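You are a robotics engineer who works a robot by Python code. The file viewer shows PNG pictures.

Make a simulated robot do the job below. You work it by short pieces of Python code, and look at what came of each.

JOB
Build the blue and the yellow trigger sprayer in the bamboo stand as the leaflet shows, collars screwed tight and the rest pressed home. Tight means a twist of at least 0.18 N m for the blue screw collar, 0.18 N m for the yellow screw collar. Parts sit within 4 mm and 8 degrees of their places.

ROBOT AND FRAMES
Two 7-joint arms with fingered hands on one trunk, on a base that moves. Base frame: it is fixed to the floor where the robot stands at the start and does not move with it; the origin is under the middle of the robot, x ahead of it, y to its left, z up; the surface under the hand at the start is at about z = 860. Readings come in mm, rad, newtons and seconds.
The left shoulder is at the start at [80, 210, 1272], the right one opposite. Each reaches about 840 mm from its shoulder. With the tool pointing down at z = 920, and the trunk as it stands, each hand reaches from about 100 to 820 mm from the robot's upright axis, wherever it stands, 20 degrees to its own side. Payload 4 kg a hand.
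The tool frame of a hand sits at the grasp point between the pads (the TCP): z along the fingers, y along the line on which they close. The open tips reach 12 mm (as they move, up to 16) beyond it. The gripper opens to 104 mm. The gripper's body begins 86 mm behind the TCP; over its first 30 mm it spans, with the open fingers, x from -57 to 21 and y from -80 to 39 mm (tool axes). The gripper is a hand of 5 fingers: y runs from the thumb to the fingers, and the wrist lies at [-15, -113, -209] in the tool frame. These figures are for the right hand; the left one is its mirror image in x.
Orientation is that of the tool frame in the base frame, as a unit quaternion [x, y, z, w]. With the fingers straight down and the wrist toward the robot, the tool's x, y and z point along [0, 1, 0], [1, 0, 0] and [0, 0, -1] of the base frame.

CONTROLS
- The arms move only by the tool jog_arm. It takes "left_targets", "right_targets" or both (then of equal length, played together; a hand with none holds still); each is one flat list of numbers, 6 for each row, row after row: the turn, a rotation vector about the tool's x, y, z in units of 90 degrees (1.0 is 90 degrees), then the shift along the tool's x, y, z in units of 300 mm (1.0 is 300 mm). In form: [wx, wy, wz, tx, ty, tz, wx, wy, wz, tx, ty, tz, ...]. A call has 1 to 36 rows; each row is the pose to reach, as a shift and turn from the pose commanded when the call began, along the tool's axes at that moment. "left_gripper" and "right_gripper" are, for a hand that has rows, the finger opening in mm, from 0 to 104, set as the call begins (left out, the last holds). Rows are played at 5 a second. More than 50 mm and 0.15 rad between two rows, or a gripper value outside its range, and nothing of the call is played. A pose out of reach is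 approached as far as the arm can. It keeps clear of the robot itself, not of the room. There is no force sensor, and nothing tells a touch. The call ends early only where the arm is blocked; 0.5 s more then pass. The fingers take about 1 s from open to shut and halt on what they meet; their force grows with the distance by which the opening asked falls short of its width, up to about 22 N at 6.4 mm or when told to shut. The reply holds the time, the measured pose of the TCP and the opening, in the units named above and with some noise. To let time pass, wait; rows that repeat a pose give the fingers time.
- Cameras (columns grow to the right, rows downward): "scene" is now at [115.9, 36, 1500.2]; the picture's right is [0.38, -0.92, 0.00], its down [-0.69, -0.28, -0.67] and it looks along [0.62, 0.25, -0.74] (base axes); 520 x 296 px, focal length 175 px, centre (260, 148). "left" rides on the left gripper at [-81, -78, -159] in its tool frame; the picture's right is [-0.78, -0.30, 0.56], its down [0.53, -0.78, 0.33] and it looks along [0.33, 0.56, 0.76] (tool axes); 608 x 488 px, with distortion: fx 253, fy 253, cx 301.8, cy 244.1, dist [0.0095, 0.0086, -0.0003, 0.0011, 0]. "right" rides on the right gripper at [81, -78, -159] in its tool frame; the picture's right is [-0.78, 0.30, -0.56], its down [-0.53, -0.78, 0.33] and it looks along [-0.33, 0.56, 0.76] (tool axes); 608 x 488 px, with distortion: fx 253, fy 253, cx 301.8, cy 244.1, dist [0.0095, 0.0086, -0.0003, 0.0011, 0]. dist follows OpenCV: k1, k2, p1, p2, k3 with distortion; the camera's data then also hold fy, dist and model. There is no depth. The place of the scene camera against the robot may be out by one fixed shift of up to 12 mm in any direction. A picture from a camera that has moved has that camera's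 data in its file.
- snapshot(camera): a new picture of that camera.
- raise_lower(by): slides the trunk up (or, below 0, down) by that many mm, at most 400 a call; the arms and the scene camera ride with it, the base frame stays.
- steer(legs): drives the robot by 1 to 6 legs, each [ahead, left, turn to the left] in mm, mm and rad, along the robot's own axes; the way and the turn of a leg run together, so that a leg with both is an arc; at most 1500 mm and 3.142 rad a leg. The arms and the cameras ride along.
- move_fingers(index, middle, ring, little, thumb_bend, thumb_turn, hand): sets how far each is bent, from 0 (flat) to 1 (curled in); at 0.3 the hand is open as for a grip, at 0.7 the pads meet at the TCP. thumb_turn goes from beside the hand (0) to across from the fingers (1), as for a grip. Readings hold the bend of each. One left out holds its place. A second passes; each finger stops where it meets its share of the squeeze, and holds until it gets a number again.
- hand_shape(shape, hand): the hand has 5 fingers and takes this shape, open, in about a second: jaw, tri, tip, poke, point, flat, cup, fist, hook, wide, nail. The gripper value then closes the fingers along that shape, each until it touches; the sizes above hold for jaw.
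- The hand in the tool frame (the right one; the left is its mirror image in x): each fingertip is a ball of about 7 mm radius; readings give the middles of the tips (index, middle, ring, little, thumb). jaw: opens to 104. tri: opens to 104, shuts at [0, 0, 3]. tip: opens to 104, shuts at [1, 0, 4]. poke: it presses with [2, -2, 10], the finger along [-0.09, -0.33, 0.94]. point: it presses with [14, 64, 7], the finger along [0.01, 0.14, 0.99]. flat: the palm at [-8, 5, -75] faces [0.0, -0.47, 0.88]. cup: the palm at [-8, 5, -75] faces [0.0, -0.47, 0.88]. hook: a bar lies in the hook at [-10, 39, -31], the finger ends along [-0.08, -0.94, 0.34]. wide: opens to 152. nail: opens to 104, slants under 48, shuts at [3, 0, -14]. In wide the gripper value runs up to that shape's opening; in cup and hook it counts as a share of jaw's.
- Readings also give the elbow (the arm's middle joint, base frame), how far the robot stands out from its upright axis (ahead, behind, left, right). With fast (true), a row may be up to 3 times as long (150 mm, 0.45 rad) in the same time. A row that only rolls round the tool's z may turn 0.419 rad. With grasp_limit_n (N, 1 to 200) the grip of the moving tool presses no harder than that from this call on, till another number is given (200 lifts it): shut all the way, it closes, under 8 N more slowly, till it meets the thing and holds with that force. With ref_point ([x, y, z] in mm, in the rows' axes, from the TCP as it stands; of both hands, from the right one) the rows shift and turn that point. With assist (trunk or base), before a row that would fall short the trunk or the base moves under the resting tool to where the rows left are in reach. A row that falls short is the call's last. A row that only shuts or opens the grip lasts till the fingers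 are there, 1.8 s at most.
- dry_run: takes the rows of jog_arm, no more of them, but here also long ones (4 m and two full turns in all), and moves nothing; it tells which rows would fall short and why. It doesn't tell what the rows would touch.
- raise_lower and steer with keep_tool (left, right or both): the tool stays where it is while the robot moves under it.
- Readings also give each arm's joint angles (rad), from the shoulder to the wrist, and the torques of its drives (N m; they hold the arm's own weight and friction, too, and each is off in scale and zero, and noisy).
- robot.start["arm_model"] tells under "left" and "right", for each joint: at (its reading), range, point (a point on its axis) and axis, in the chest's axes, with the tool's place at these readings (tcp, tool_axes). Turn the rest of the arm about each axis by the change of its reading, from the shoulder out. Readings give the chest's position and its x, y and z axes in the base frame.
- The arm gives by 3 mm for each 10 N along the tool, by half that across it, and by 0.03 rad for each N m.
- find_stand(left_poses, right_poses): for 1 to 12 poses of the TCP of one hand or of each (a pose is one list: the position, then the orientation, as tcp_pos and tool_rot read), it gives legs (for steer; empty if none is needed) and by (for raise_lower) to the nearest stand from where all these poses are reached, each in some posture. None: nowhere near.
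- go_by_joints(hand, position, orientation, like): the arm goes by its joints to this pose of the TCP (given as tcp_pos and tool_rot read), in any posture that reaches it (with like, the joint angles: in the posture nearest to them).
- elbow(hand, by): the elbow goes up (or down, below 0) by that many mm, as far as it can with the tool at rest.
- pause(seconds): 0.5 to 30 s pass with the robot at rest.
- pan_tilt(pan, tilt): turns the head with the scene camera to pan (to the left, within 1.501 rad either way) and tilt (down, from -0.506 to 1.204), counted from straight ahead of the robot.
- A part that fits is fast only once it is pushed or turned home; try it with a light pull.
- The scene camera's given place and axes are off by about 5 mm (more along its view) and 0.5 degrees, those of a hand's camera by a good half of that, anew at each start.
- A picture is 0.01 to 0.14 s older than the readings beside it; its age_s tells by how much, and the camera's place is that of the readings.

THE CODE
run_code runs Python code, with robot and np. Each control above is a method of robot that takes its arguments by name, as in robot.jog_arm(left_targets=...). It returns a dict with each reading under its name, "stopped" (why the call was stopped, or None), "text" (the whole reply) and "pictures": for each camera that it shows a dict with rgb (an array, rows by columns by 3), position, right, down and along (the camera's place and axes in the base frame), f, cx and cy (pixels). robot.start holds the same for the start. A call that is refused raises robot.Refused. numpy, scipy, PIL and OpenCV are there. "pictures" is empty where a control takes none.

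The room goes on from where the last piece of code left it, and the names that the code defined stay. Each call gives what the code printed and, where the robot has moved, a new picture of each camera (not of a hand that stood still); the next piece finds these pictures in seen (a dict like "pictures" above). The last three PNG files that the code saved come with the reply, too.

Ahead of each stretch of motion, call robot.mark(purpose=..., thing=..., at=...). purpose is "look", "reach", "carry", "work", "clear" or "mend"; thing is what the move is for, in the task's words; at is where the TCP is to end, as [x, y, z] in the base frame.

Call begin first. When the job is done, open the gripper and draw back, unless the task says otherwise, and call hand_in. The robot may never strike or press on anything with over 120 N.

Request:
begin()

```text
The code runs in /workdir/runs/start0.
t: 0.0
left_tcp_pos: [324.9, 384.5, 1177.9]
left_tool_rot: [0.708, 0.707, -0.001, 0.0]
left_opening: 103.5
left_shape: jaw
left_bend: [0.3, 0.3, 0.3, 0.3, 0.3, 0.97]
left_fingertips: [[-5.7, 58.2, 2.6], [10.8, 59.1, 4.3], [28.0, 60.1, -0.5], [43.5, 58.1, -19.5], [0.7, -59.2, 1.4]]
left_joint angles: [-1.555, -1.161, 2.517, 2.129, 1.426, -1.951, 0.222]
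left_joint torques: [-0.31, -9.37, 2.87, -1.14, -0.19, 0.88, -0.11]
left_elbow: [64.5, 479.5, 1137.0]
right_tcp_pos: [533.1, -0.0, 1172.4]
right_tool_rot: [0.707, 0.707, -0.001, 0.001]
right_opening: 103.7
right_shape: jaw
right_bend: [0.3, 0.3, 0.3, 0.3, 0.3, 0.97]
right_fingertips: [[5.2, 57.3, 3.4], [-10.8, 59.0, 4.1], [-28.0, 58.9, -0.4], [-42.7, 56.8, -19.2], [-0.1, -58.4, 1.4]]
right_joint angles: [-0.07, 1.22, -0.646, 1.536, 0.332, -2.014, 0.759]
right_joint torques: [0.87, 14.8, 2.58, 3.51, -0.48, 0.63, -0.04]
right_elbow: [355.1, -203.2, 1154.6]
trunk travel left (down, up): [-647.0, 193.0]
robot x, y, heading: [-2.1, -0.7, 0.004]
stands out: [609.0, 270.0, 545.0, 277.0]
chest position: [3.0, 1.9, 1271.9]
chest axes: [[1.0, 0.0, -0.0022], [0.0, 1.0, -0.0013], [0.0022, 0.0013, 1.0]]
head pan, tilt: [0.391, 0.836]
at 0 s; pictures: scene, right, left
```

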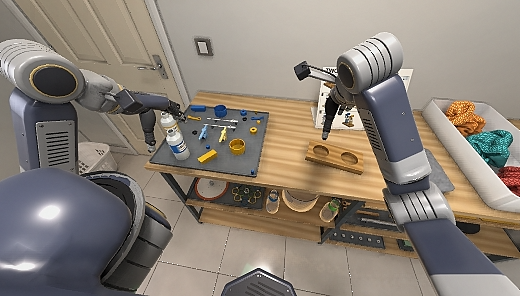

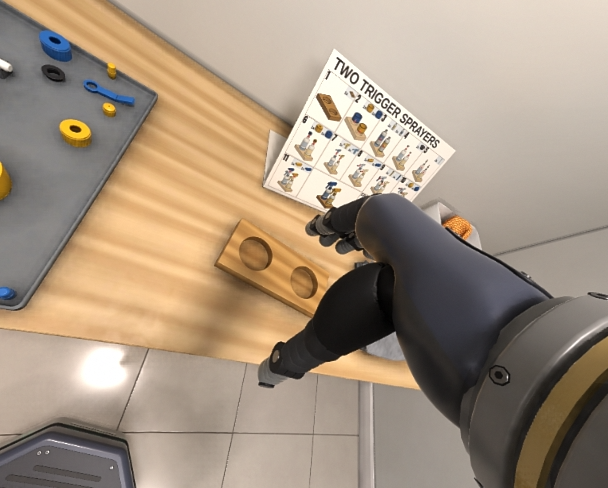

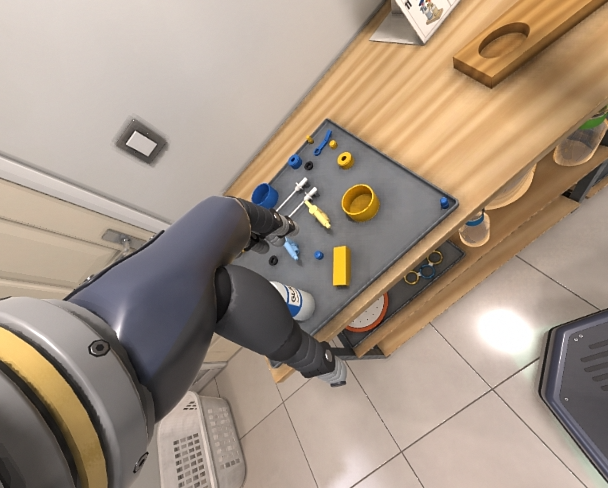

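```python
from PIL import Image
import cv2, os, json
print(os.getcwd())
st=robot.start
print(st.keys())
for k,v in st['pictures'].items():
    print(k,{a:(b if a!='rgb' else b.shape) for a,b in v.items()})
def crop(p,box,s,name):
    im=Image.fromarray(p['rgb']).crop(box)
    im=im.resize((im.width*s,im.height*s),Image.LANCZOS); im.save(name)
crop(st['pictures']['right'],(255,40,465,230),6,'a.png')
crop(st['pictures']['left'],(220,100,470,350),5,'b.png')
crop(st['pictures']['scene'],(130,50,460,200),4,'c.png')
print(st['arm_model'])
```

```text
/workdir/runs/start0
dict_keys(['stopped', 'text', 't', 'left_tcp_pos', 'left_tool_rot', 'left_opening', 'left_shape', 'left_bend', 'left_fingertips', 'left_joint angles', 'left_joint torques', 'left_elbow', 'right_tcp_pos', 'right_tool_rot', 'right_opening', 'right_shape', 'right_bend', 'right_fingertips', 'right_joint angles', 'right_joint torques', 'right_elbow', 'trunk travel left (down, up)', 'robot x, y, heading', 'stands out', 'chest position', 'chest axes', 'head pan, tilt', 'pictures', 'arm_model'])
scene {'position': array([ 115.9,   36. , 1500.2]), 'right': array([ 3.804e-01, -9.248e-01,  4.000e-04]), 'down': array([-0.6878, -0.2832, -0.6683]), 'along': array([ 0.6182,  0.254 , -0.7439]), 'f': 175.0, 'cx': 260.0, 'cy': 148.0, 'age_s': 0.02, 'rgb': (296, 520, 3)}
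right {'position': array([ 456. ,   80.1, 1331.8]), 'right': array([ 0.297 , -0.7752,  0.5576]), 'down': array([-0.7771, -0.5355, -0.3305]), 'along': array([ 0.5548, -0.3352, -0.7614]), 'f': 253.0, 'cx': 301.8, 'cy': 244.1, 'fy': 253.0, 'dist': array([ 0.0095,  0.0086, -0.0003,  0.0011,  0.    ]), 'model': 'radial', 'age_s': 0.038, 'rgb': (488, 608, 3)}
left {'position': array([ 247.6,  303.4, 1337.6]), 'right': array([-0.2974, -0.7769, -0.5549]), 'down': array([-0.7778,  0.5343, -0.3311]), 'along': array([ 0.5537,  0.3331, -0.7631]), 'f': 253.0, 'cx': 301.8, 'cy': 244.1, 'fy': 253.0, 'dist': array([ 0.0095,  0.0086, -0.0003,  0.0011,  0.    ]), 'model': 'radial', 'age_s': 0.049, 'rgb': (488, 608, 3)}
{'left': {'at': [-1.55579, -1.16012, 2.51676, 2.12878, 1.42611, -1.9518, 0.22166], 'range': [[-1.8675, 1.8675], [-1.15192, 2.16421], [-2.56563, 2.56563], [0.03491, 2.56563], [-2.86234, 2.86234], [-2.00713, 2.00713], [-3.00197, 3.00197]], 'point': [[77.0, 208.2, 70.5], [77.2, 208.3, 0.5], [76.0, 290.9, -35.3], [61.8, 476.9, -133.8], [103.6, 438.2, -54.0], [205.1, 396.5, 118.0], [247.4, 396.6, 62.2]], 'axis': [[-0.0022, -0.0013, 1.0], [-0.9999, -0.015, -0.0022], [0.0129, -0.9172, 0.3981], [0.8157, -0.2206, -0.5348], [-0.4975, 0.2043, -0.8431], [-0.1746, -0.9756, -0.1334], [-0.6039, -0.0009, 0.7971]], 'slides': [False, False, False, False, False, False, False], 'tcp': [319.1, 381.7, -91.0], 'tool_axes': [[-0.0006, 1.0, 0.0006], [1.0, 0.0006, 0.0026], [0.0026, 0.0007, -1.0]]}, 'right': {'at': [-0.06999, 1.22068, -0.6463, 1.53572, 0.33144, -2.01428, 0.75957], 'range': [[-1.8675, 1.8675], [-1.15192, 2.16421], [-2.56563, 2.56563], [0.03491, 2.56563], [-2.86234, 2.86234], [-2.00713, 2.00713], [-3.00197, 3.00197]], 'point': [[77.0, -211.8, 70.0], [77.2, -211.7, 0.0], [161.6, -205.7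, -30.7], [353.9, -204.2, -117.3], [360.5, -145.5, -39.0], [414.0, -18.9, 111.7], [456.3, -18.8, 55.9]], 'axis': [[0.0022, 0.0013, -1.0], [0.0699, -0.9976, -0.0012], [0.9378, 0.0662, -0.3409], [0.2607, -0.7827, 0.5652], [0.2622, 0.6208, 0.7388], [0.5488, -0.7257, 0.415], [0.6044, 0.0015, -0.7967]], 'slides': [False, False, False, False, False, False, False], 'tcp': [528.2, -3.5, -97.2], 'tool_axes': [[-0.0003, 1.0, 0.0017], [1.0, 0.0003, 0.0033], [0.0033, 0.0017, -1.0]]}}
at 0 s; pictures: a.png, b.png, c.png
```

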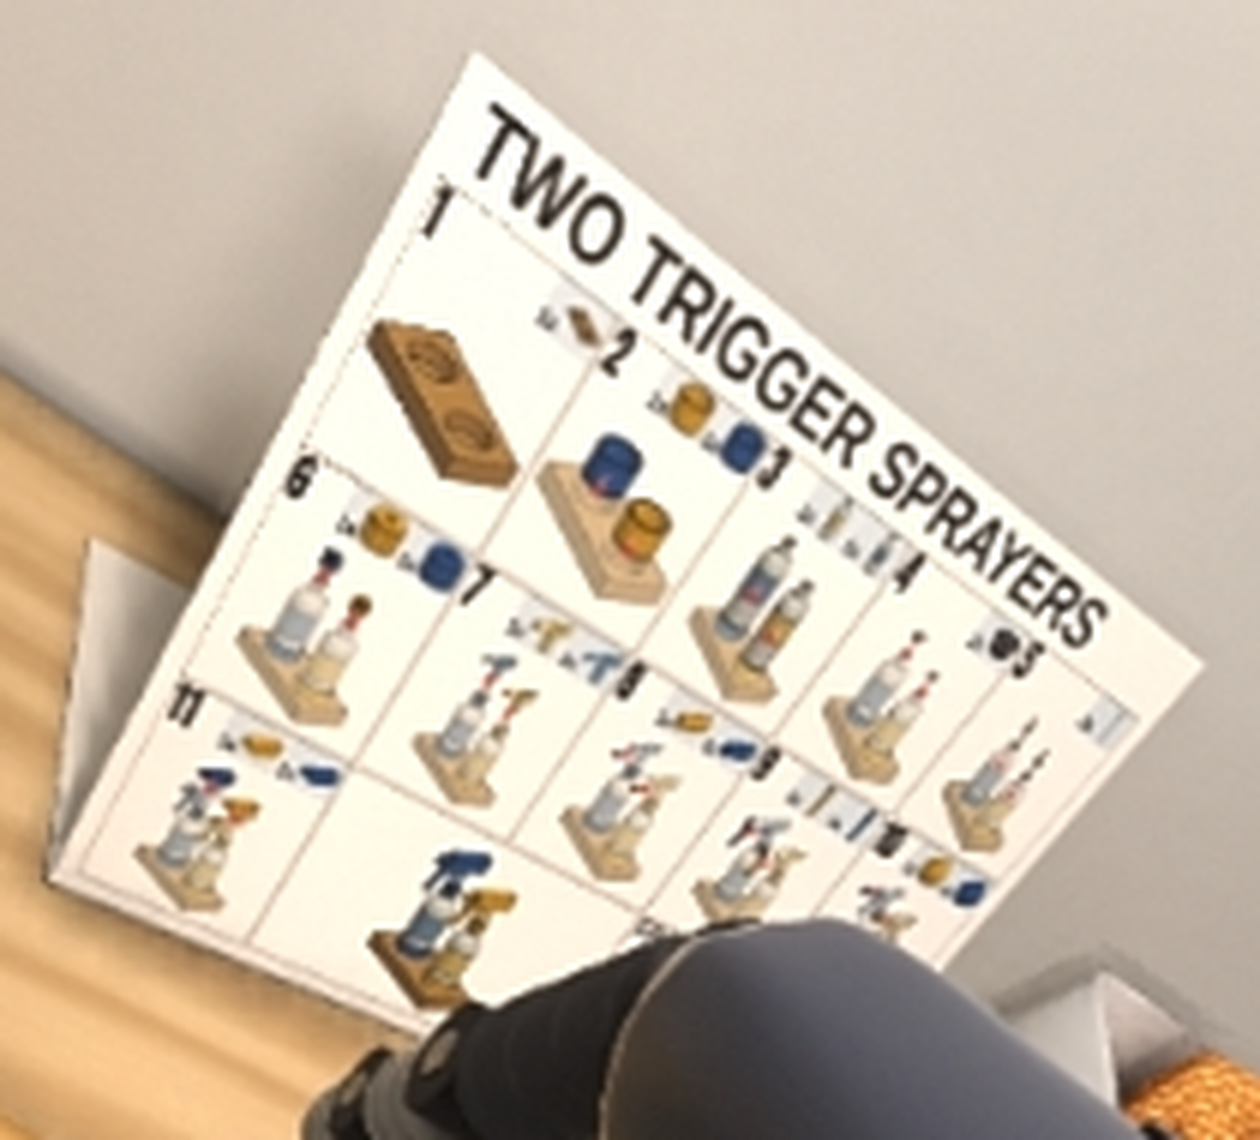

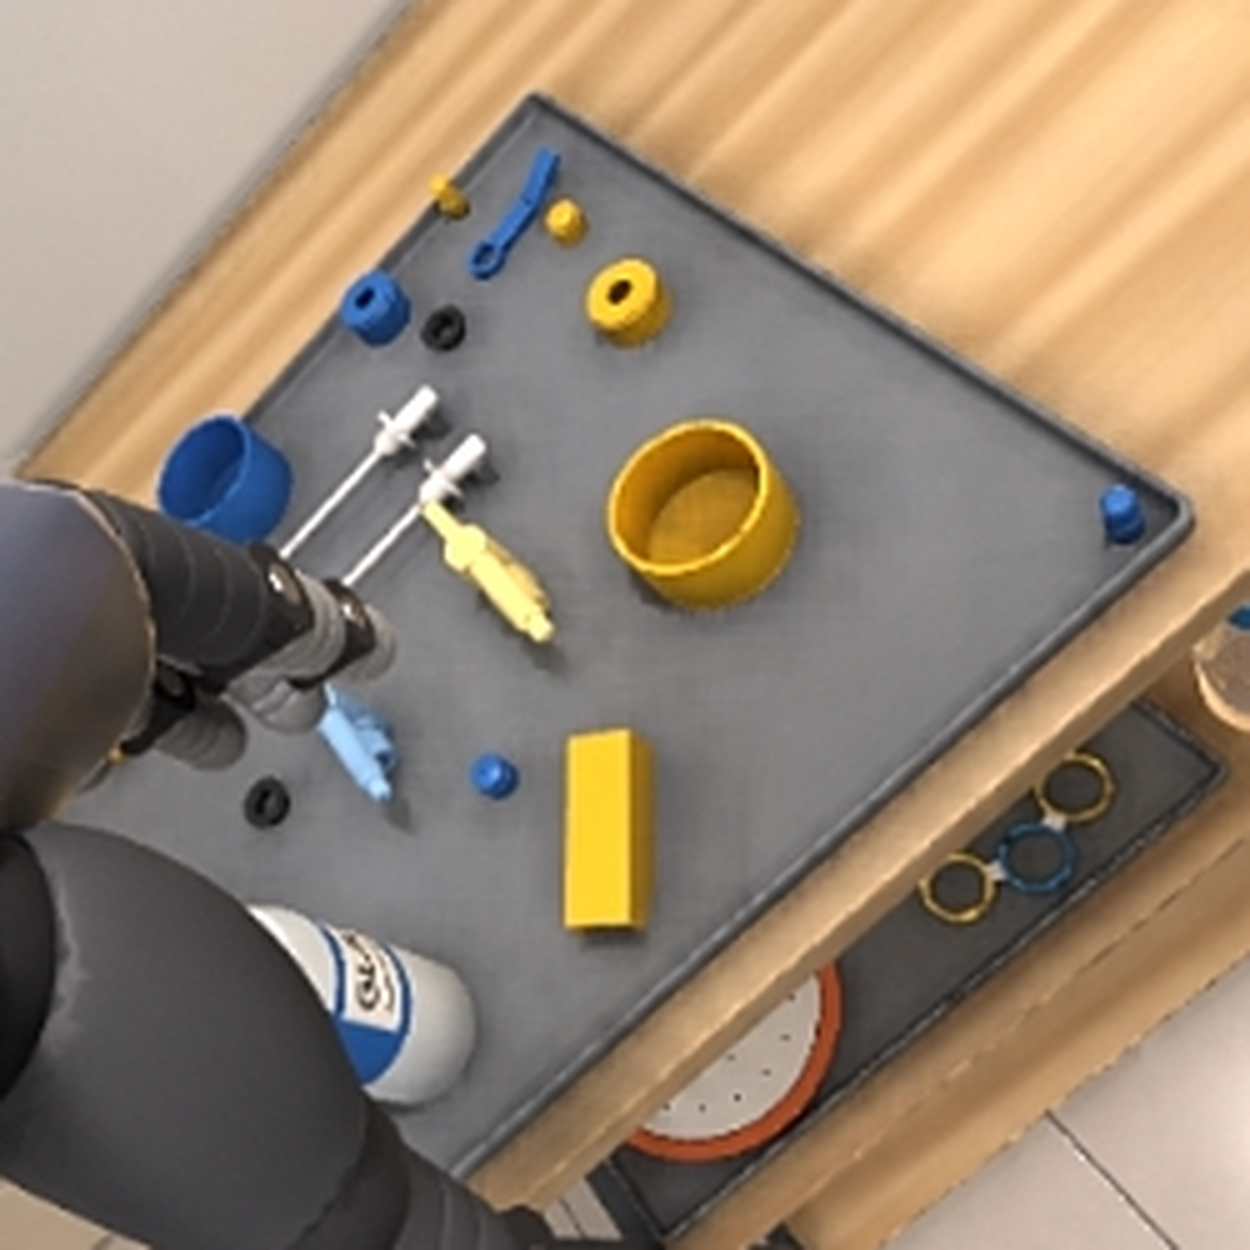

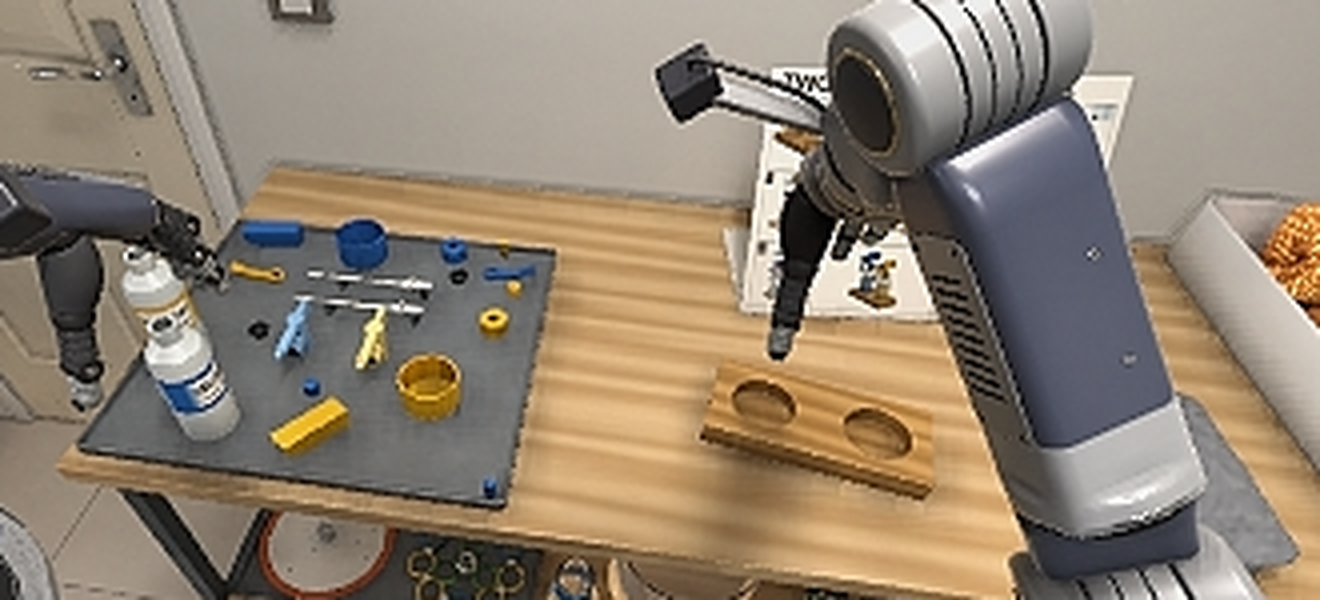

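```python
from scipy.spatial.transform import Rotation as Rot, Slerp
np.set_printoptions(precision=1,suppress=True,linewidth=150)
def Kof(p): return np.array([[p['f'],0,p['cx']],[0,p.get('fy',p['f']),p['cy']],[0,0,1.]])
def Dof(p): return np.array(p.get('dist',np.zeros(5)),float)
def Rof(p): return np.array([p['right'],p['down'],p['along']],float).T
def ray(p,u,v):
    x=cv2.undistortPoints(np.array([[[u,v]]],float),Kof(p),Dof(p))[0,0]
    d=Rof(p)@np.array([x[0],x[1],1]); return np.array(p['position'],float),d/np.linalg.norm(d)
def onz(p,u,v,z):
    o,d=ray(p,u,v); return o+d*(z-o[2])/d[2]
def proj(p,P):
    P=np.atleast_2d(np.array(P,float)); c=(P-np.array(p['position']))@Rof(p)
    return cv2.projectPoints(c,np.zeros(3),np.zeros(3),Kof(p),Dof(p))[0][:,0]
def tri(obs):
    A=np.zeros((3,3));b=np.zeros(3);rs=[]
    for p,u,v in obs:
        o,d=ray(p,u,v);M=np.eye(3)-np.outer(d,d);A+=M;b+=M@o;rs.append((o,M))
    X=np.linalg.solve(A,b); return X,[round(float(np.linalg.norm(M@(X-o))),1) for o,M in rs]
S0=st['pictures']['scene'];L0=st['pictures']['left'];R0=st['pictures']['right']
sc=lambda x,y:(130+x/4-.5,50+y/4-.5)
lc=lambda x,y:(220+x/5-.5,100+y/5-.5)
rc=lambda x,y:(255+x/6-.5,40+y/6-.5)
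for n,a,b in [('trayFR',(555,252),(535,95)),('trayNR',(503,505),(1192,512)),('ycup',(428,374),(690,497)),('ycollar',(493,318),(622,292)),('bcollar',(454,244),(366,298)),('gask1',(458,275),(444,326)),('gask2',(258,328),(267,800)),('bnoz',(311,385),(493,772))]:
    print(n,tri([(S0,*sc(*a)),(L0,*lc(*b))]))
for n,a in [('table NL',(58,468)),('table FL',(275,162)),('table near',(1000,590)),('table far',(740,208)),('stand',(720,362)),('stand',(701,428)),('stand',(926,488)),('stand',(935,410)),('leaf',(742,314)),('leaf',(940,322)),('trayNL',(78,445)),('trayFL',(240,220))]:
    print(n,onz(S0,*sc(*a),860 if n!='stand' else 880))
print(tri([(S0,*sc(742,314)),(R0,*rc(50,878))]),tri([(S0,*sc(1133,76)),(R0,*rc(1204,663))]),tri([(S0,*sc(773,68)),(R0,*rc(474,52))]))
```

```text
trayFR (array([879.2, 299.9, 892.7]), [7.1, 7.1])
trayNR (array([465.9, 203.7, 893. ]), [5.6, 5.6])
ycup (array([563.9, 335.8, 934.1]), [8.0, 8.0])
ycollar (array([700.1, 316.8, 910.7]), [7.3, 7.3])
bcollar (array([823.7, 430.4, 906.4]), [8.0, 8.0])
gask1 (array([771.9, 400. , 900.1]), [7.3, 7.3])
gask2 (array([563.6, 564.5, 926. ]), [5.7, 5.7])
bnoz (array([516. , 461.1, 916.2]), [5.7, 5.7])
table NL [346.4 693.7 860. ]
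table FL [988.1 862.  860. ]
table near [ 587.3 -278.2  860. ]
table far [1155.5   82.6  860. ]
stand [774.4  40.7 880. ]
stand [660.8  39.  880. ]
stand [ 670.6 -200.5  880. ]
stand [ 791.6 -207.6  880. ]
leaf [899.   31.9 860. ]
leaf [ 984.9 -219.3  860. ]
trayNL [379.8 698.1 860. ]
trayFL [820.3 808.  860. ]
(array([815.6,  32. , 928.4]), [0.4, 0.4]) (array([1100.1, -297.6, 1148.2]), [8.7, 8.7]) (array([ 949.8,   75. , 1156.9]), [7.9, 7.9])
at 0 s; pictures: none, as the robot has not moved
```

```python
crop(R0,(0,0,200,330),4,'a.png')
crop(R0,(200,190,360,340),6,'b.png')
crop(L0,(350,0,608,120),5,'c.png')
```

```text
at 0 s; pictures: a.png, b.png, c.png
```

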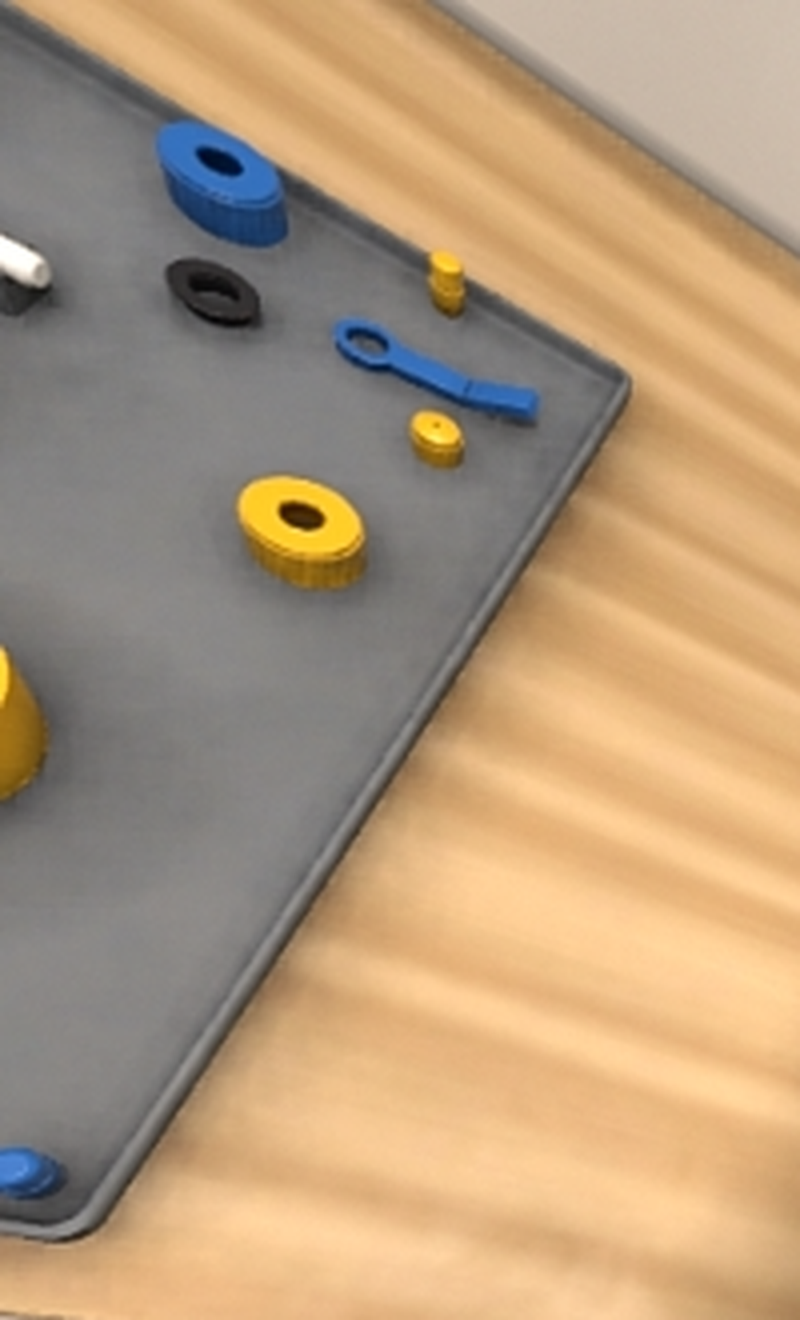

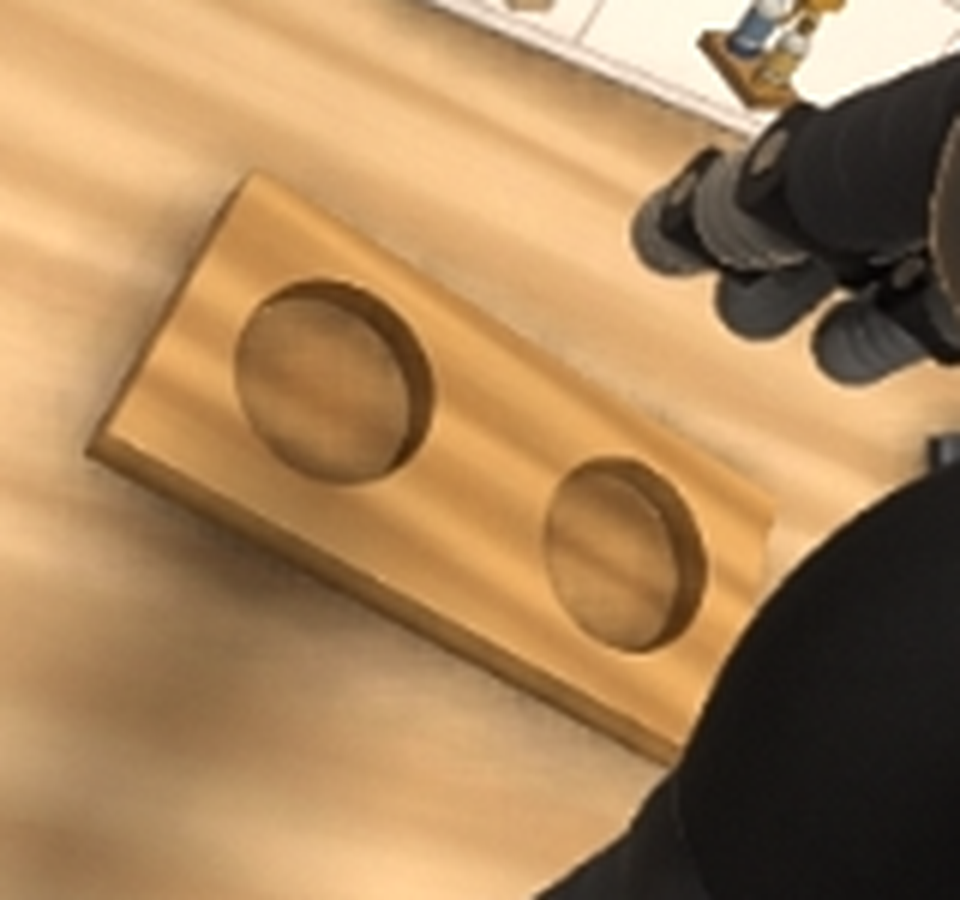

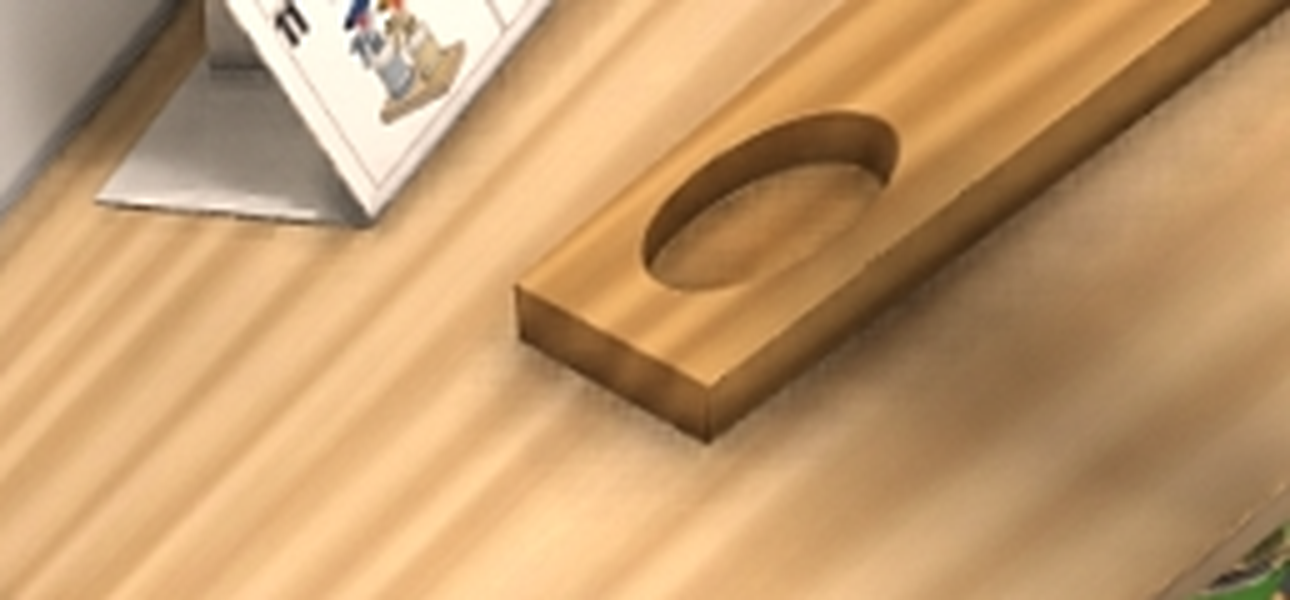

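```python
ra=lambda x,y:(x/4-.5,y/4-.5); rb=lambda x,y:(200+x/6-.5,190+y/6-.5); l2=lambda x,y:(350+x/5-.5,y/5-.5)
for n,a,b in [('trayFR',ra(627,380),lc(535,95)),('ycollar',ra(302,516),lc(620,292)),('bcollar',ra(219,160),lc(366,298)),('gask1',ra(213,287),lc(444,326)),('ynoz',ra(436,426),lc(562,212)),('ypist',ra(446,262),lc(440,184)),('bpist',ra(18,1165),lc(1120,497)),('trig ring',ra(366,341),lc(486,257)),('standFL',rb(254,172),l2(518,287)),('standNL',rb(106,432),l2(710,388)),('standNLb',rb(87,453),l2(709,443)),('leafBL',rc(50,878),l2(372,222))]:
    print(n,tri([(R0,*a),(L0,*b)]))
for n,a in [('h1',rb(335,382)),('h2',rb(626,555)),('c',rb(254,172)),('c',rb(106,432)),('c',rb(775,505))]:
    print(n,onz(R0,*a,882))
```

```text
trayFR (array([891.2, 298.3, 874.3]), [1.1, 1.1])
ycollar (array([714.3, 317.7, 887.3]), [0.3, 0.3])
bcollar (array([835.1, 432.9, 887.7]), [0.0, 0.0])
gask1 (array([788.2, 403.2, 876.7]), [0.1, 0.1])
ynoz (array([789.9, 320.2, 884.1]), [0.1, 0.1])
ypist (array([863.6, 365.5, 891.7]), [0.4, 0.4])
bpist (array([478.3, 218. , 893.1]), [0.3, 0.3])
trig ring (array([814.9, 366.2, 872.4]), [0.2, 0.2])
standFL (array([749.1,  30.7, 886.5]), [1.0, 1.0])
standNL (array([640. ,  29.3, 889.2]), [0.9, 0.9])
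standNLb (array([642. ,  27.8, 862. ]), [0.8, 0.8])
leafBL (array([874.7,  24.4, 863.5]), [1.0, 1.0])
h1 [698.6 -28.8 882. ]
h2 [ 701.8 -155.1  882. ]
c [751.1  29.6 882. ]
c [642.3  27.9 882. ]
c [ 756.9 -211.3  882. ]
at 0 s; pictures: none, as the robot has not moved
```

```python
BL=np.array([874.7,24.4,863.5])
e=onz(R0,*rc(425,1036),863.5)-onz(R0,*rc(50,878),863.5); e/=np.linalg.norm(e); print(e*100)
o,d=ray(R0,*rc(474,52)); TL=o+d*((BL-o)@e)/(d@e); print(TL)
TR=onz(R0,*rc(1204,663),TL[2]); print(TR,np.linalg.norm(TR-TL),np.linalg.norm(TL-BL))
def rect(p,O,ex,ey,w,h,s,name=None):
    xs,ys=np.meshgrid(np.arange(int(w*s))/s,np.arange(int(h*s))/s)
    P=O+xs[...,None]*ex+ys[...,None]*ey
    uv=proj(p,P.reshape(-1,3)).reshape(xs.shape+(2,)).astype(np.float32)
    im=cv2.remap(p['rgb'],uv[...,0],uv[...,1],cv2.INTER_LANCZOS4)
    if name: Image.fromarray(im).save(name)
    return im
ey=(BL-TL)/np.linalg.norm(BL-TL)
rect(R0,TL,e,ey,420,330,3,'a.png')
im=rect(L0,np.array([1000,850,868.]),np.array([0,-1,0.]),np.array([-1,0,0.]),700,650,2,'b.png')
```

```text
[ 31.  -95.1   0. ]
[1016.2   70.6 1124.7]
[1149.3 -330.2 1124.7] 422.26597062626735 300.5710699319004
at 0 s; pictures: a.png, b.png
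```

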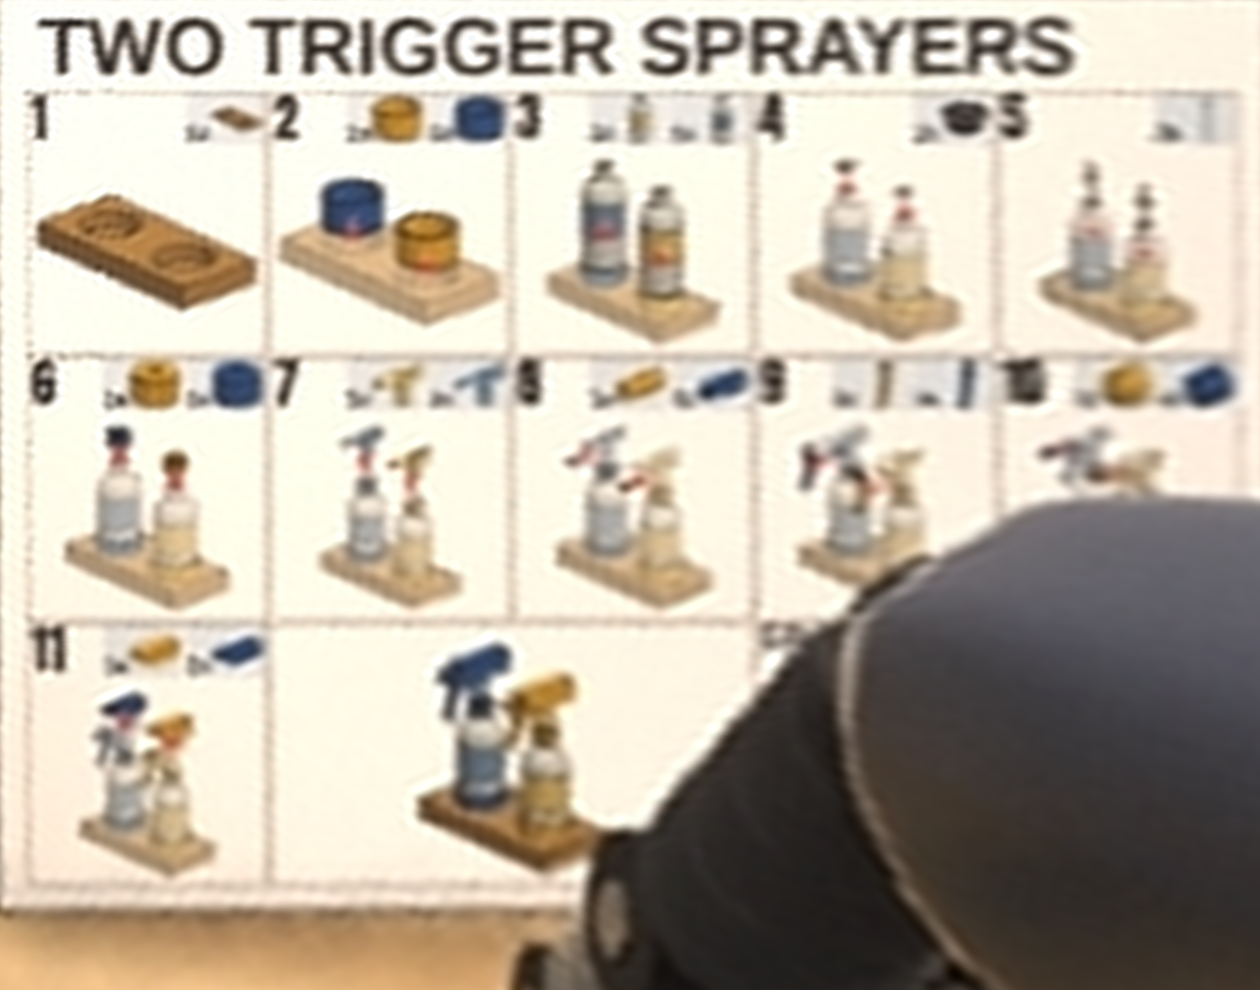

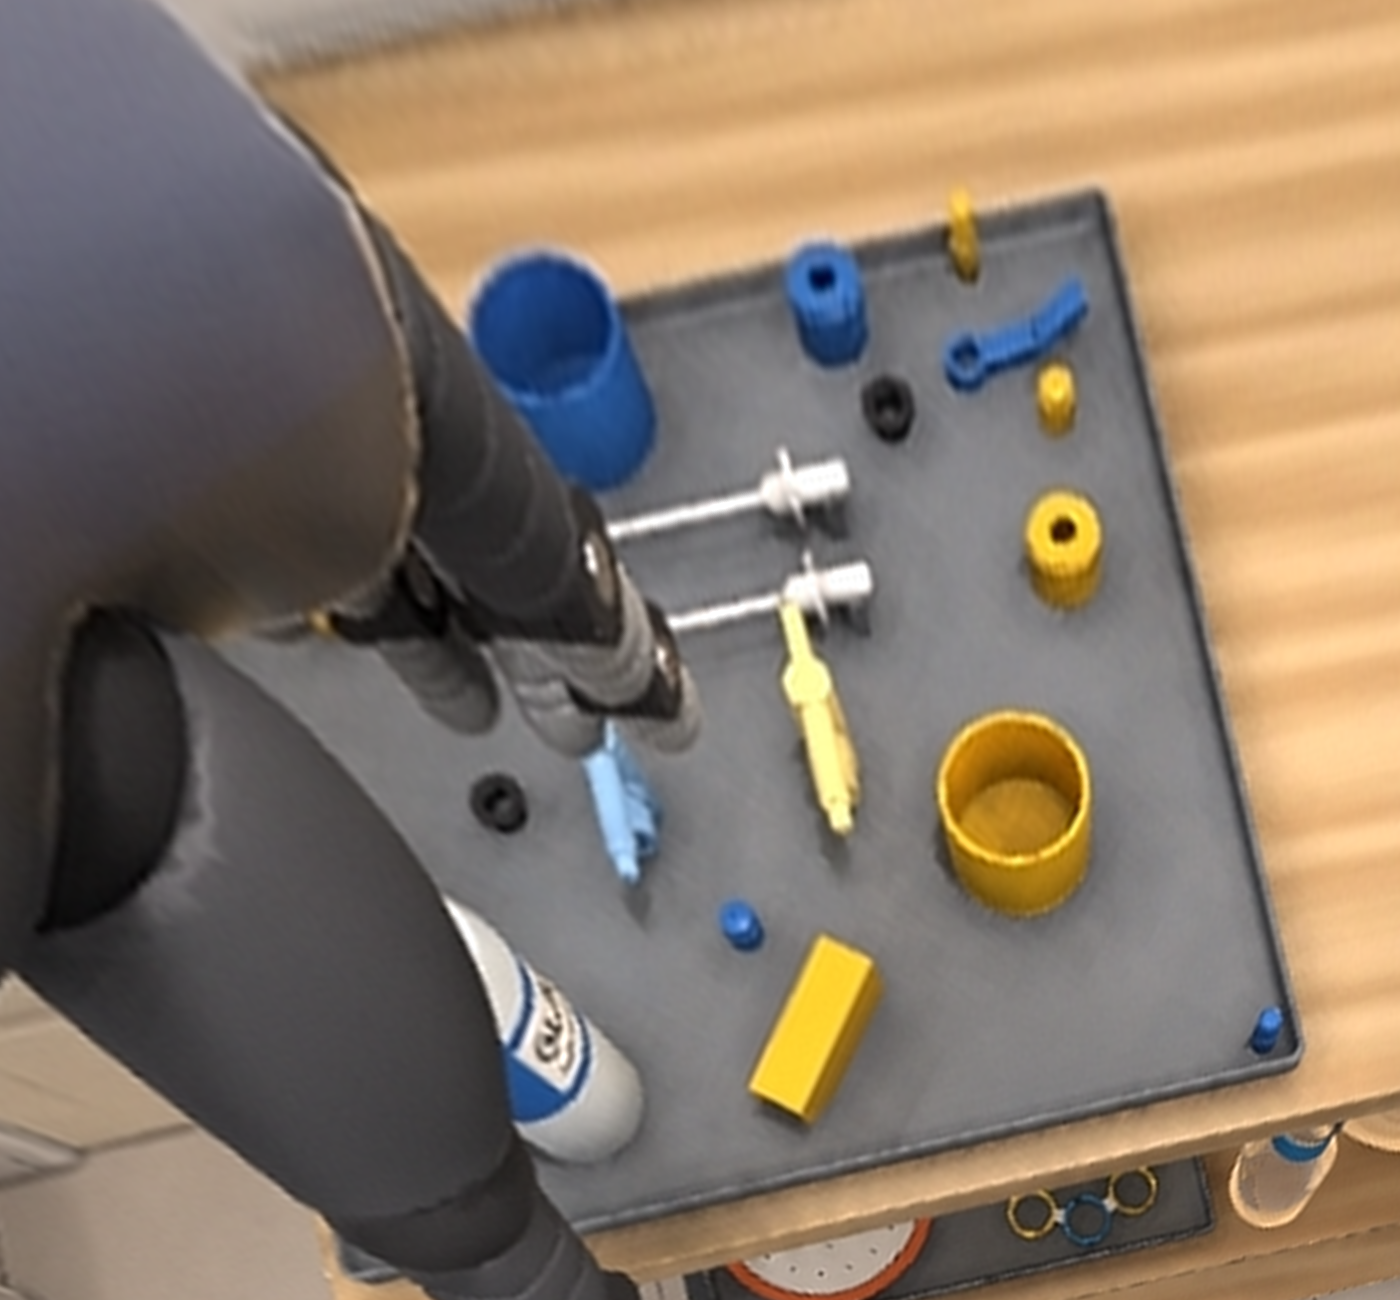

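```python
AM=st['arm_model']
def fk(side,q,full=False):
    m=AM[side];R=np.eye(3);t=np.zeros(3);pts=[];axs=[]
    for i in range(7):
        a=np.array(m['axis'][i]);a=a/np.linalg.norm(a);p=np.array(m['point'][i])
        pts.append(R@p+t);axs.append(R@a)
        Ri=Rot.from_rotvec(a*(q[i]-m['at'][i])).as_matrix()
        t=t+R@(p-Ri@p);R=R@Ri
    P=R@np.array(m['tcp'])+t;Rt=R@Rot.from_matrix(np.array(m['tool_axes']).T).as_matrix()
    return (P,Rt,np.array(pts),np.array(axs)) if full else (P,Rt)
def ik(side,P,Rt,q0,it=120,marg=0.0):
    rg=np.array(AM[side]['range']);lo=rg[:,0]+marg;hi=rg[:,1]-marg;q=np.clip(np.array(q0,float),lo,hi)
    for k in range(it):
        p,R,pts,axs=fk(side,q,True)
        e=np.r_[(P-p)/300,Rot.from_matrix(Rt@R.T).as_rotvec()]
        if np.linalg.norm(e)<1e-3: break
        J=np.vstack([np.cross(axs,p-pts).T/300,axs.T])
        free=np.ones(7,bool)
        for _ in range(3):
            Jf=J*free
            dq=Jf.T@np.linalg.solve(Jf@Jf.T+2e-3*np.eye(6),e)
            bad=((q<=lo+1e-6)&(dq<0))|((q>=hi-1e-6)&(dq>0))
            if not (bad&free).any(): break
            free&=~bad
        dq*=min(1,0.4/max(abs(dq).max(),1e-9));q=np.clip(q+dq,lo,hi)
    return q,np.linalg.norm(e)
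def Rz(a): return Rot.from_euler('z',a,degrees=True).as_matrix()
def Ry(a): return Rot.from_euler('y',a,degrees=True).as_matrix()
def Rx(a): return Rot.from_euler('x',a,degrees=True).as_matrix()
RD=np.array([[0,1,0],[1,0,0],[0,0,-1.]]).T
# table edge
for u,v in [(0,327),(130,345),(250,363),(415,388)]: print('edgeR',onz(R0,u,v,861))
for u,v in [(275,383),(400,275),(500,192),(600,108)]: print('edgeL',onz(L0,u,v,861))
print(tri([(R0,132,433),(L0,548,329)]),tri([(R0,55,422),(L0,538,390)]),tri([(S0,258,268),(R0,55,422)]))
crop(R0,(0,300,300,488),4,'a.png');crop(L0,(450,250,608,488),4,'b.png')
```

```text
edgeR [444.3 202.6 861. ]
edgeR [473.3  71.1 861. ]
edgeR [ 515.2 -115.3  861. ]
edgeR [ 622.5 -579.2  861. ]
edgeL [333.4 684.4 861. ]
edgeL [408.5 349.1 861. ]
edgeL [451.7 143.8 861. ]
edgeL [489.4 -18.4 861. ]
(array([256.7, -23.3,   0. ]), [104.8, 104.8]) (array([  -82.2,   149.6, -1785.3]), [5.1, 5.1]) (array([266.6, 108.2, 228.6]), [2.3, 2.3])
at 0 s; pictures: a.png, b.png
```

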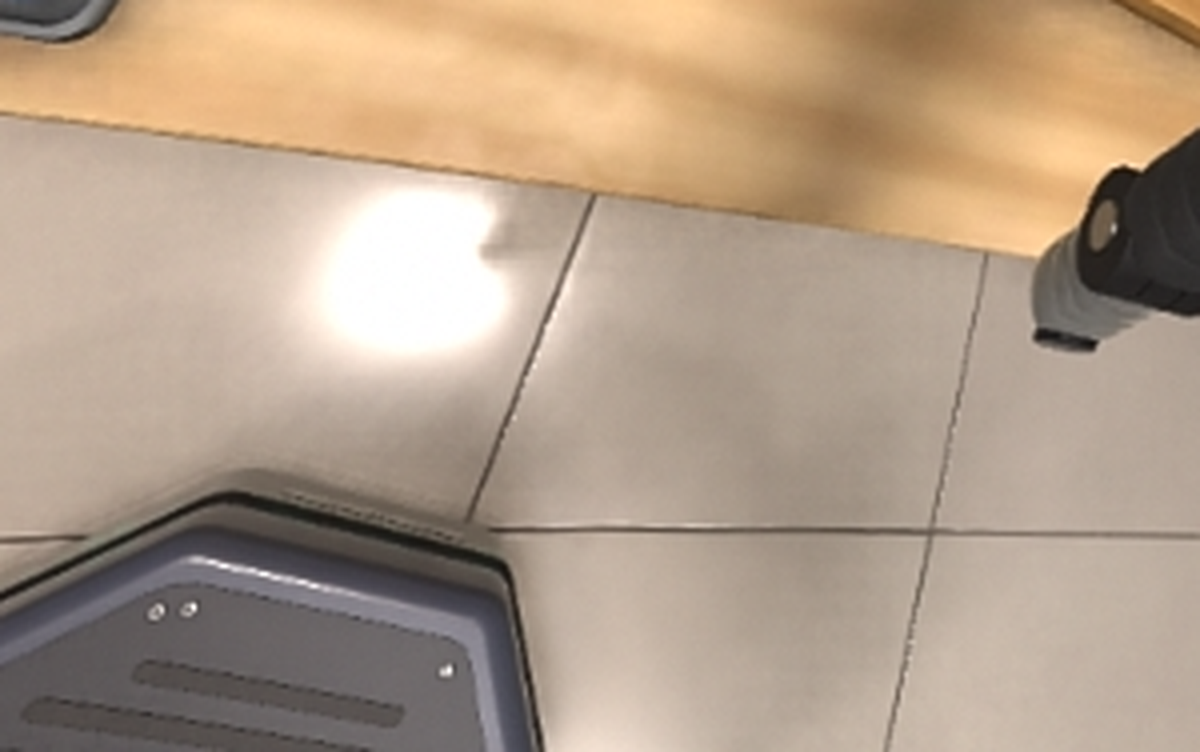

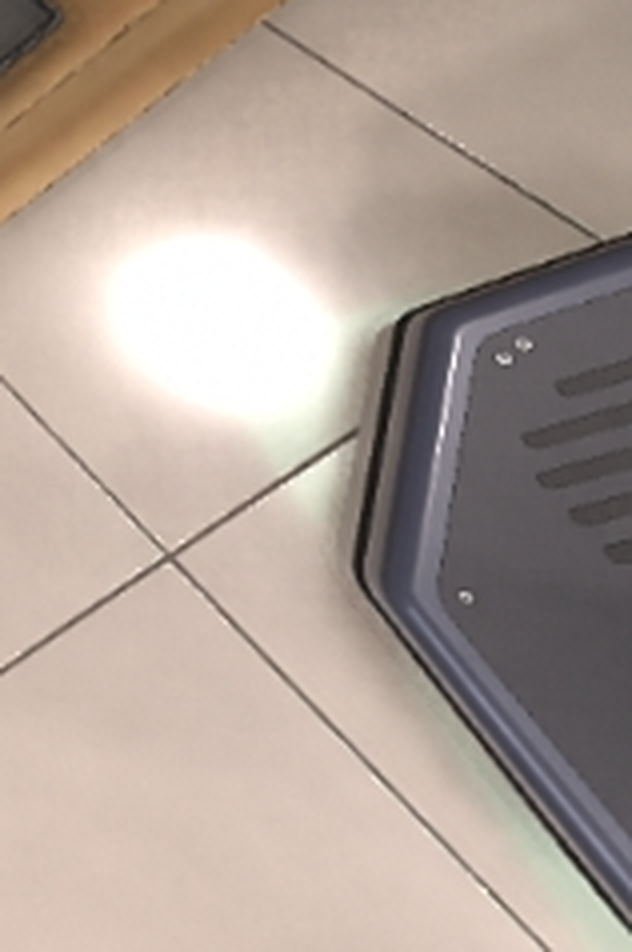

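```python
rng=np.random.default_rng(0)
def uv(u,v,z=None):
    a=np.radians(12.9);p=[u*np.cos(a)-v*np.sin(a),u*np.sin(a)+v*np.cos(a)]
    return np.array(p if z is None else p+[z])
def reach(side,base,P,R,n=6,marg=0.05,q0=None):
    x,y,h,cz=base;Rb=Rz(h);Pc=Rb.T@(np.array(P,float)-np.array([x,y,cz]))-np.array([5,2.6,0]);Rc=Rb.T@R
    rg=np.array(AM[side]['range'])
    seeds=[q0] if q0 is not None else []
    seeds+=[AM[side]['at'],[0.07,1.22,0.65,1.5,-0.33,-1.5,-0.76] if side=='left' else [1.555,-1.1,-2.5,2.1,-1.4,-1.9,-.2]]
    seeds+=[rng.uniform(rg[:,0],rg[:,1]) for _ in range(n)]
    for s in seeds:
        q,e=ik(side,Pc,Rc,s,it=60,marg=marg)
        if e<3e-3: return q
    return None
for side in ['left','right']:
    _,_,pts,axs=fk(side,AM[side]['at'],True); print(side,np.linalg.norm(pts[3]-pts[1]),np.linalg.norm(pts[5]-pts[3]))
import time
t0=time.time()
for (v,h) in [(-100,13),(-150,-10),(-50,-20)]:
  b=(*uv(130,v),h,1330)
  print(b)
  for n,P in [('h1',(696,-28,1060)),('h2',(699,-153,1060)),('h2low',(699,-153,915)),('ycup',(551,341,900)),('ycol',(714,318,880))]:
    print(n,[y for y in range(-180,180,30) if reach('left',b,P,Rz(y)@RD,n=2) is not None])
print(time.time()-t0)
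```

```text
left 300.69853674402873 300.6697357566937
right 300.6300550510544 300.64780059065794
(np.float64(149.04396684595397), np.float64(-68.4536043376985), 13, 1330)
h1 [-120, -90, -60, -30, 0, 30, 60, 90]
h2 [-90, -60, -30, 0, 30]
h2low [-60, -30, 0, 30]
ycup [-180, -150, -120, -90, -60, -30, 0, 30, 60, 90, 120, 150]
ycol [-30, 0, 30, 60, 90]
(np.float64(160.20647264650154), np.float64(-117.1916640472596), -10, 1330)
h1 [-180, -150, -120, -90, -60, -30, 0, 30, 60, 90, 120, 150]
h2 [-150, -120, -90, -60, -30, 0, 30, 60, 90, 120]
h2low [-150, -120, -90, -60, -30, 0, 30, 60, 90]
ycup [-180, -150, -120, -90, -60, -30, 0, 30, 60, 90, 120, 150]
ycol [-60, -30, 0, 30, 60, 90, 120]
(np.float64(137.8814610454064), np.float64(-19.715544628137405), -20, 1330)
h1 [-180, -150, -120, -90, -60, -30, 0, 30, 60, 90, 120, 150]
h2 [-150, -120, -90, -60, -30, 0, 30, 60, 90]
h2low [-120, -90, -60, -30, 0, 30, 60]
ycup [-180, -150, -120, -90, -60, -30, 0, 30, 60, 90, 120, 150]
ycol [-90, -60, -30, 0, 30, 60, 90, 120, 150]
9.745784044265747
at 0 s; pictures: none, as the robot has not moved
```

```python
def pose(r,side): return np.array(r[side+'_tcp_pos'],float),Rot.from_quat(r[side+'_tool_rot']).as_matrix()
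CAM={}
for side,p in [('left',L0),('right',R0)]:
    P,R=pose(st,side);CAM[side]=(R.T@(p['position']-P),R.T@Rof(p));print(side,CAM[side][0],CAM[side][1].T*100)
def vcam(side,P,R):
    c,Rc=CAM[side];Rw=R@Rc
    return dict(position=P+R@c,right=Rw[:,0],down=Rw[:,1],along=Rw[:,2],f=253.,fy=253.,cx=301.8,cy=244.1,dist=R0['dist'])
maskR=np.zeros((488,608),np.uint8)
cv2.fillPoly(maskR,[np.array([(303,225),(330,205),(372,191),(410,195),(480,245),(552,292),(608,290),(608,488),(468,488),(455,425),(410,380),(385,338),(330,365),(275,392),(255,385),(258,355),(300,325),(325,285),(360,260),(335,255)])],1)
dtR=cv2.distanceTransform(np.pad(1-maskR,1),cv2.DIST_L2,5)[1:-1,1:-1]-cv2.distanceTransform(maskR,cv2.DIST_L2,5)
nl=np.cross(ey,e); nl*=np.sign(nl[2]); print(nl*100)
HP=np.array([[6,62,11],[-11,62,12],[-28,62,8],[-50,62,-12],[0,-66,10],[24,74,-30],[-58,74,-40],[81,-78,-140]],float)
from scipy.optimize import minimize
def lookcost(x,G,base,side='right',ret=False):
    P=x[:3]*100;R=Rot.from_rotvec(x[3:]).as_matrix()@RD
    c=vcam(side,P,R);z=((G-c['position'])@c['along'])
    if z.min()<30: return 1e3
    u=proj(c,G);J1=proj(c,G+e)-u;J2=proj(c,G+ey)-u
    sm=np.linalg.svd(np.stack([J1,J2],-1),compute_uv=False)[:,1]
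    uc=np.clip(u,[0,0],[607,487]);d=dtR[uc[:,1].astype(int),uc[:,0].astype(int)]-np.abs(u-uc).sum(1)
    H=P+HP@R.T;cl=((H-BL)@nl).min();zl=H[:,2].min()
    cost=-np.mean(np.log(sm))+0.002*np.sum(np.maximum(0,10-d)**2)/10+0.01*max(0,40-cl)**2+0.01*max(0,930-zl)**2+0.03*np.sum(x[3:]**2)
    return (P,R,sm.min(),sm.mean(),d.min(),cl,zl) if ret else cost
G=np.array([TL+e*a+ey*b for a in np.linspace(10,412,7) for b in np.linspace(35,292,5)])
bA=(*uv(130,-100),13,1272)
res=[]
for k in range(14):
    x0=np.r_[np.array([860,-180,1030])/100+rng.normal(0,.3,3),rng.normal(0,.6,3)]
    r=minimize(lookcost,x0,args=(G,bA),method='Nelder-Mead',options=dict(maxfev=1200,initial_simplex=x0+np.vstack([np.zeros(6),np.eye(6)*.3])))
    res.append((r.fun,r.x))
res.sort(key=lambda a:a[0])
for f,x in res[:6]:
    o=lookcost(x,G,bA,ret=True);print(round(f,3),o[0],np.degrees(x[3:]),np.round(o[2:],2).tolist(),reach('right',bA,o[0],o[1]))
```

```text
left [ -81.4  -77.4 -159.5] [[-77.7 -29.6  55.6]
 [ 53.4 -77.8  33.1]
 [ 33.5  55.4  76.2]]
right [  79.6  -77.1 -159.6] [[-77.7  29.7 -55.5]
 [-53.5 -77.7  33.2]
 [-33.3  55.5  76.2]]
[-82.6 -27.   49.5]
0.311 [ 946.6 -135.9 1098.1] [-46.1 -31.8  57.5] [0.56, 0.91, -10.79, 54.55, 1088.96] [ 0.5  1.1 -1.   1.1  0.5 -0.8 -0.7]
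0.445 [ 866.1 -154.9 1075.1] [-57.1 -50.1  51.6] [0.39, 0.74, 1.4, 120.7, 1025.84] [ 0.9  0.8 -1.4  1.6 -0.2 -0.5 -0.2]
0.473 [ 762.4 -217.3 1034. ] [ 44.2  -5.7 -28.2] [0.46, 0.66, 3.2, 192.97, 1002.48] [ 0.7  0.4 -0.3  1.8  0.4 -1.4  0.8]
0.514 [ 779.7 -217.2 1079.1] [  8.3 -19.9 -14.2] [0.34, 0.64, 2.8, 207.2, 1048.8] [ 0.7  0.6 -0.7  1.9  0.  -1.4  0.7]
0.518 [ 809.8 -224.4 1102.2] [ 12.2 -25.9 -12.2] [0.37, 0.64, 1.4, 199.63, 1066.52] [ 0.7  0.7 -0.7  1.8  0.1 -1.3  0.6]
0.585 [ 897.5 -263.1  985.5] [ 70.2  -6.  -28.5] [0.58, 0.79, -15.18, 65.07, 932.17] [ 0.6  0.7 -0.2  1.   1.1 -0.9  0.4]
at 0 s; pictures: none, as the robot has not moved
```

```python
G=np.array([TL+e*a+ey*b for a in np.linspace(10,412,7) for b in np.linspace(120,292,4)])
res2=[]
for f,x0 in res[:7]:
  for rep in range(2):
    r=minimize(lookcost,x0,args=(G,bA),method='Nelder-Mead',options=dict(maxfev=1500,initial_simplex=x0+np.vstack([np.zeros(6),np.eye(6)*.2])))
    x0=r.x
  res2.append((r.fun,r.x))
res2.sort(key=lambda a:a[0])
for f,x in res2:
    o=lookcost(x,G,bA,ret=True);print(round(f,3),o[0],np.degrees(x[3:]),np.round(o[2:],2).tolist(),reach('right',bA,o[0],o[1]))
    print(proj(vcam('right',o[0],o[1]),[TL,TR,BL+e*420,BL]).round().tolist())
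```

```text
0.057 [ 973.  -198.6 1090.9] [-34.1 -34.2  65.3] [0.84, 1.01, 7.0, 52.41, 1075.26] [ 0.6  1.2 -0.8  0.9  1.1 -0.8 -1.4]
[[358.0, 80.0], [343.0, 431.0], [5.0, 496.0], [45.0, -10.0]]
0.058 [ 963.8 -140.7 1095.3] [-44.1 -29.1  62.5] [0.75, 1.02, 6.0, 39.92, 1083.54] [ 0.5  1.2 -0.9  1.   0.7 -0.8 -0.9]
[[381.0, 109.0], [311.0, 455.0], [-6.0, 494.0], [27.0, -16.0]]
0.191 [ 809.  -215.9  966.4] [29.2 12.3 -8.8] [0.56, 0.86, 5.0, 109.01, 931.52] [ 0.6  0.8 -0.4  1.2  0.6 -1.4  0.4]
[[-456.0, -654.0], [707.0, -403.0], [441.0, 191.0], [121.0, 210.0]]
0.235 [ 959.7 -342.5 1068.8] [ -3.5 -24.7  46.4] [0.77, 0.82, 4.39, 83.84, 1036.56] [ 0.7  1.3 -0.4  0.4  1.3 -1.1 -1.4]
[[227.0, -46.0], [399.0, 247.0], [197.0, 375.0], [-7.0, 68.0]]
0.345 [ 903.5 -282.6  988.7] [ 63.8  -1.1 -55.1] [0.54, 0.78, 3.6, 77.08, 929.68] [ 0.5  0.7 -0.1  1.1  0.5 -1.   1.1]
[[-321.0, 543.0], [51.0, -38.0], [346.0, 192.0], [194.0, 473.0]]
0.511 [ 775.1 -223.4 1072.4] [  1.1 -15.8 -11.2] [0.34, 0.65, 2.8, 205.57, 1045.03] [ 0.7  0.7 -0.8  1.8  0.1 -1.5  0.6]
[[-25.0, -182.0], [361.0, 115.0], [299.0, 262.0], [-11.0, 229.0]]
0.533 [ 793.7 -199.6 1065.4] [ 11.5 -31.8 -17.3] [0.35, 0.64, 2.8, 194.69, 1025.04] [ 0.7  0.5 -0.8  1.9 -0.2 -1.1  0.9]
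[[-20.0, 15.0], [328.0, 149.0], [312.0, 299.0], [-10.0, 352.0]]
at 0 s; pictures: none, as the robot has not moved
```

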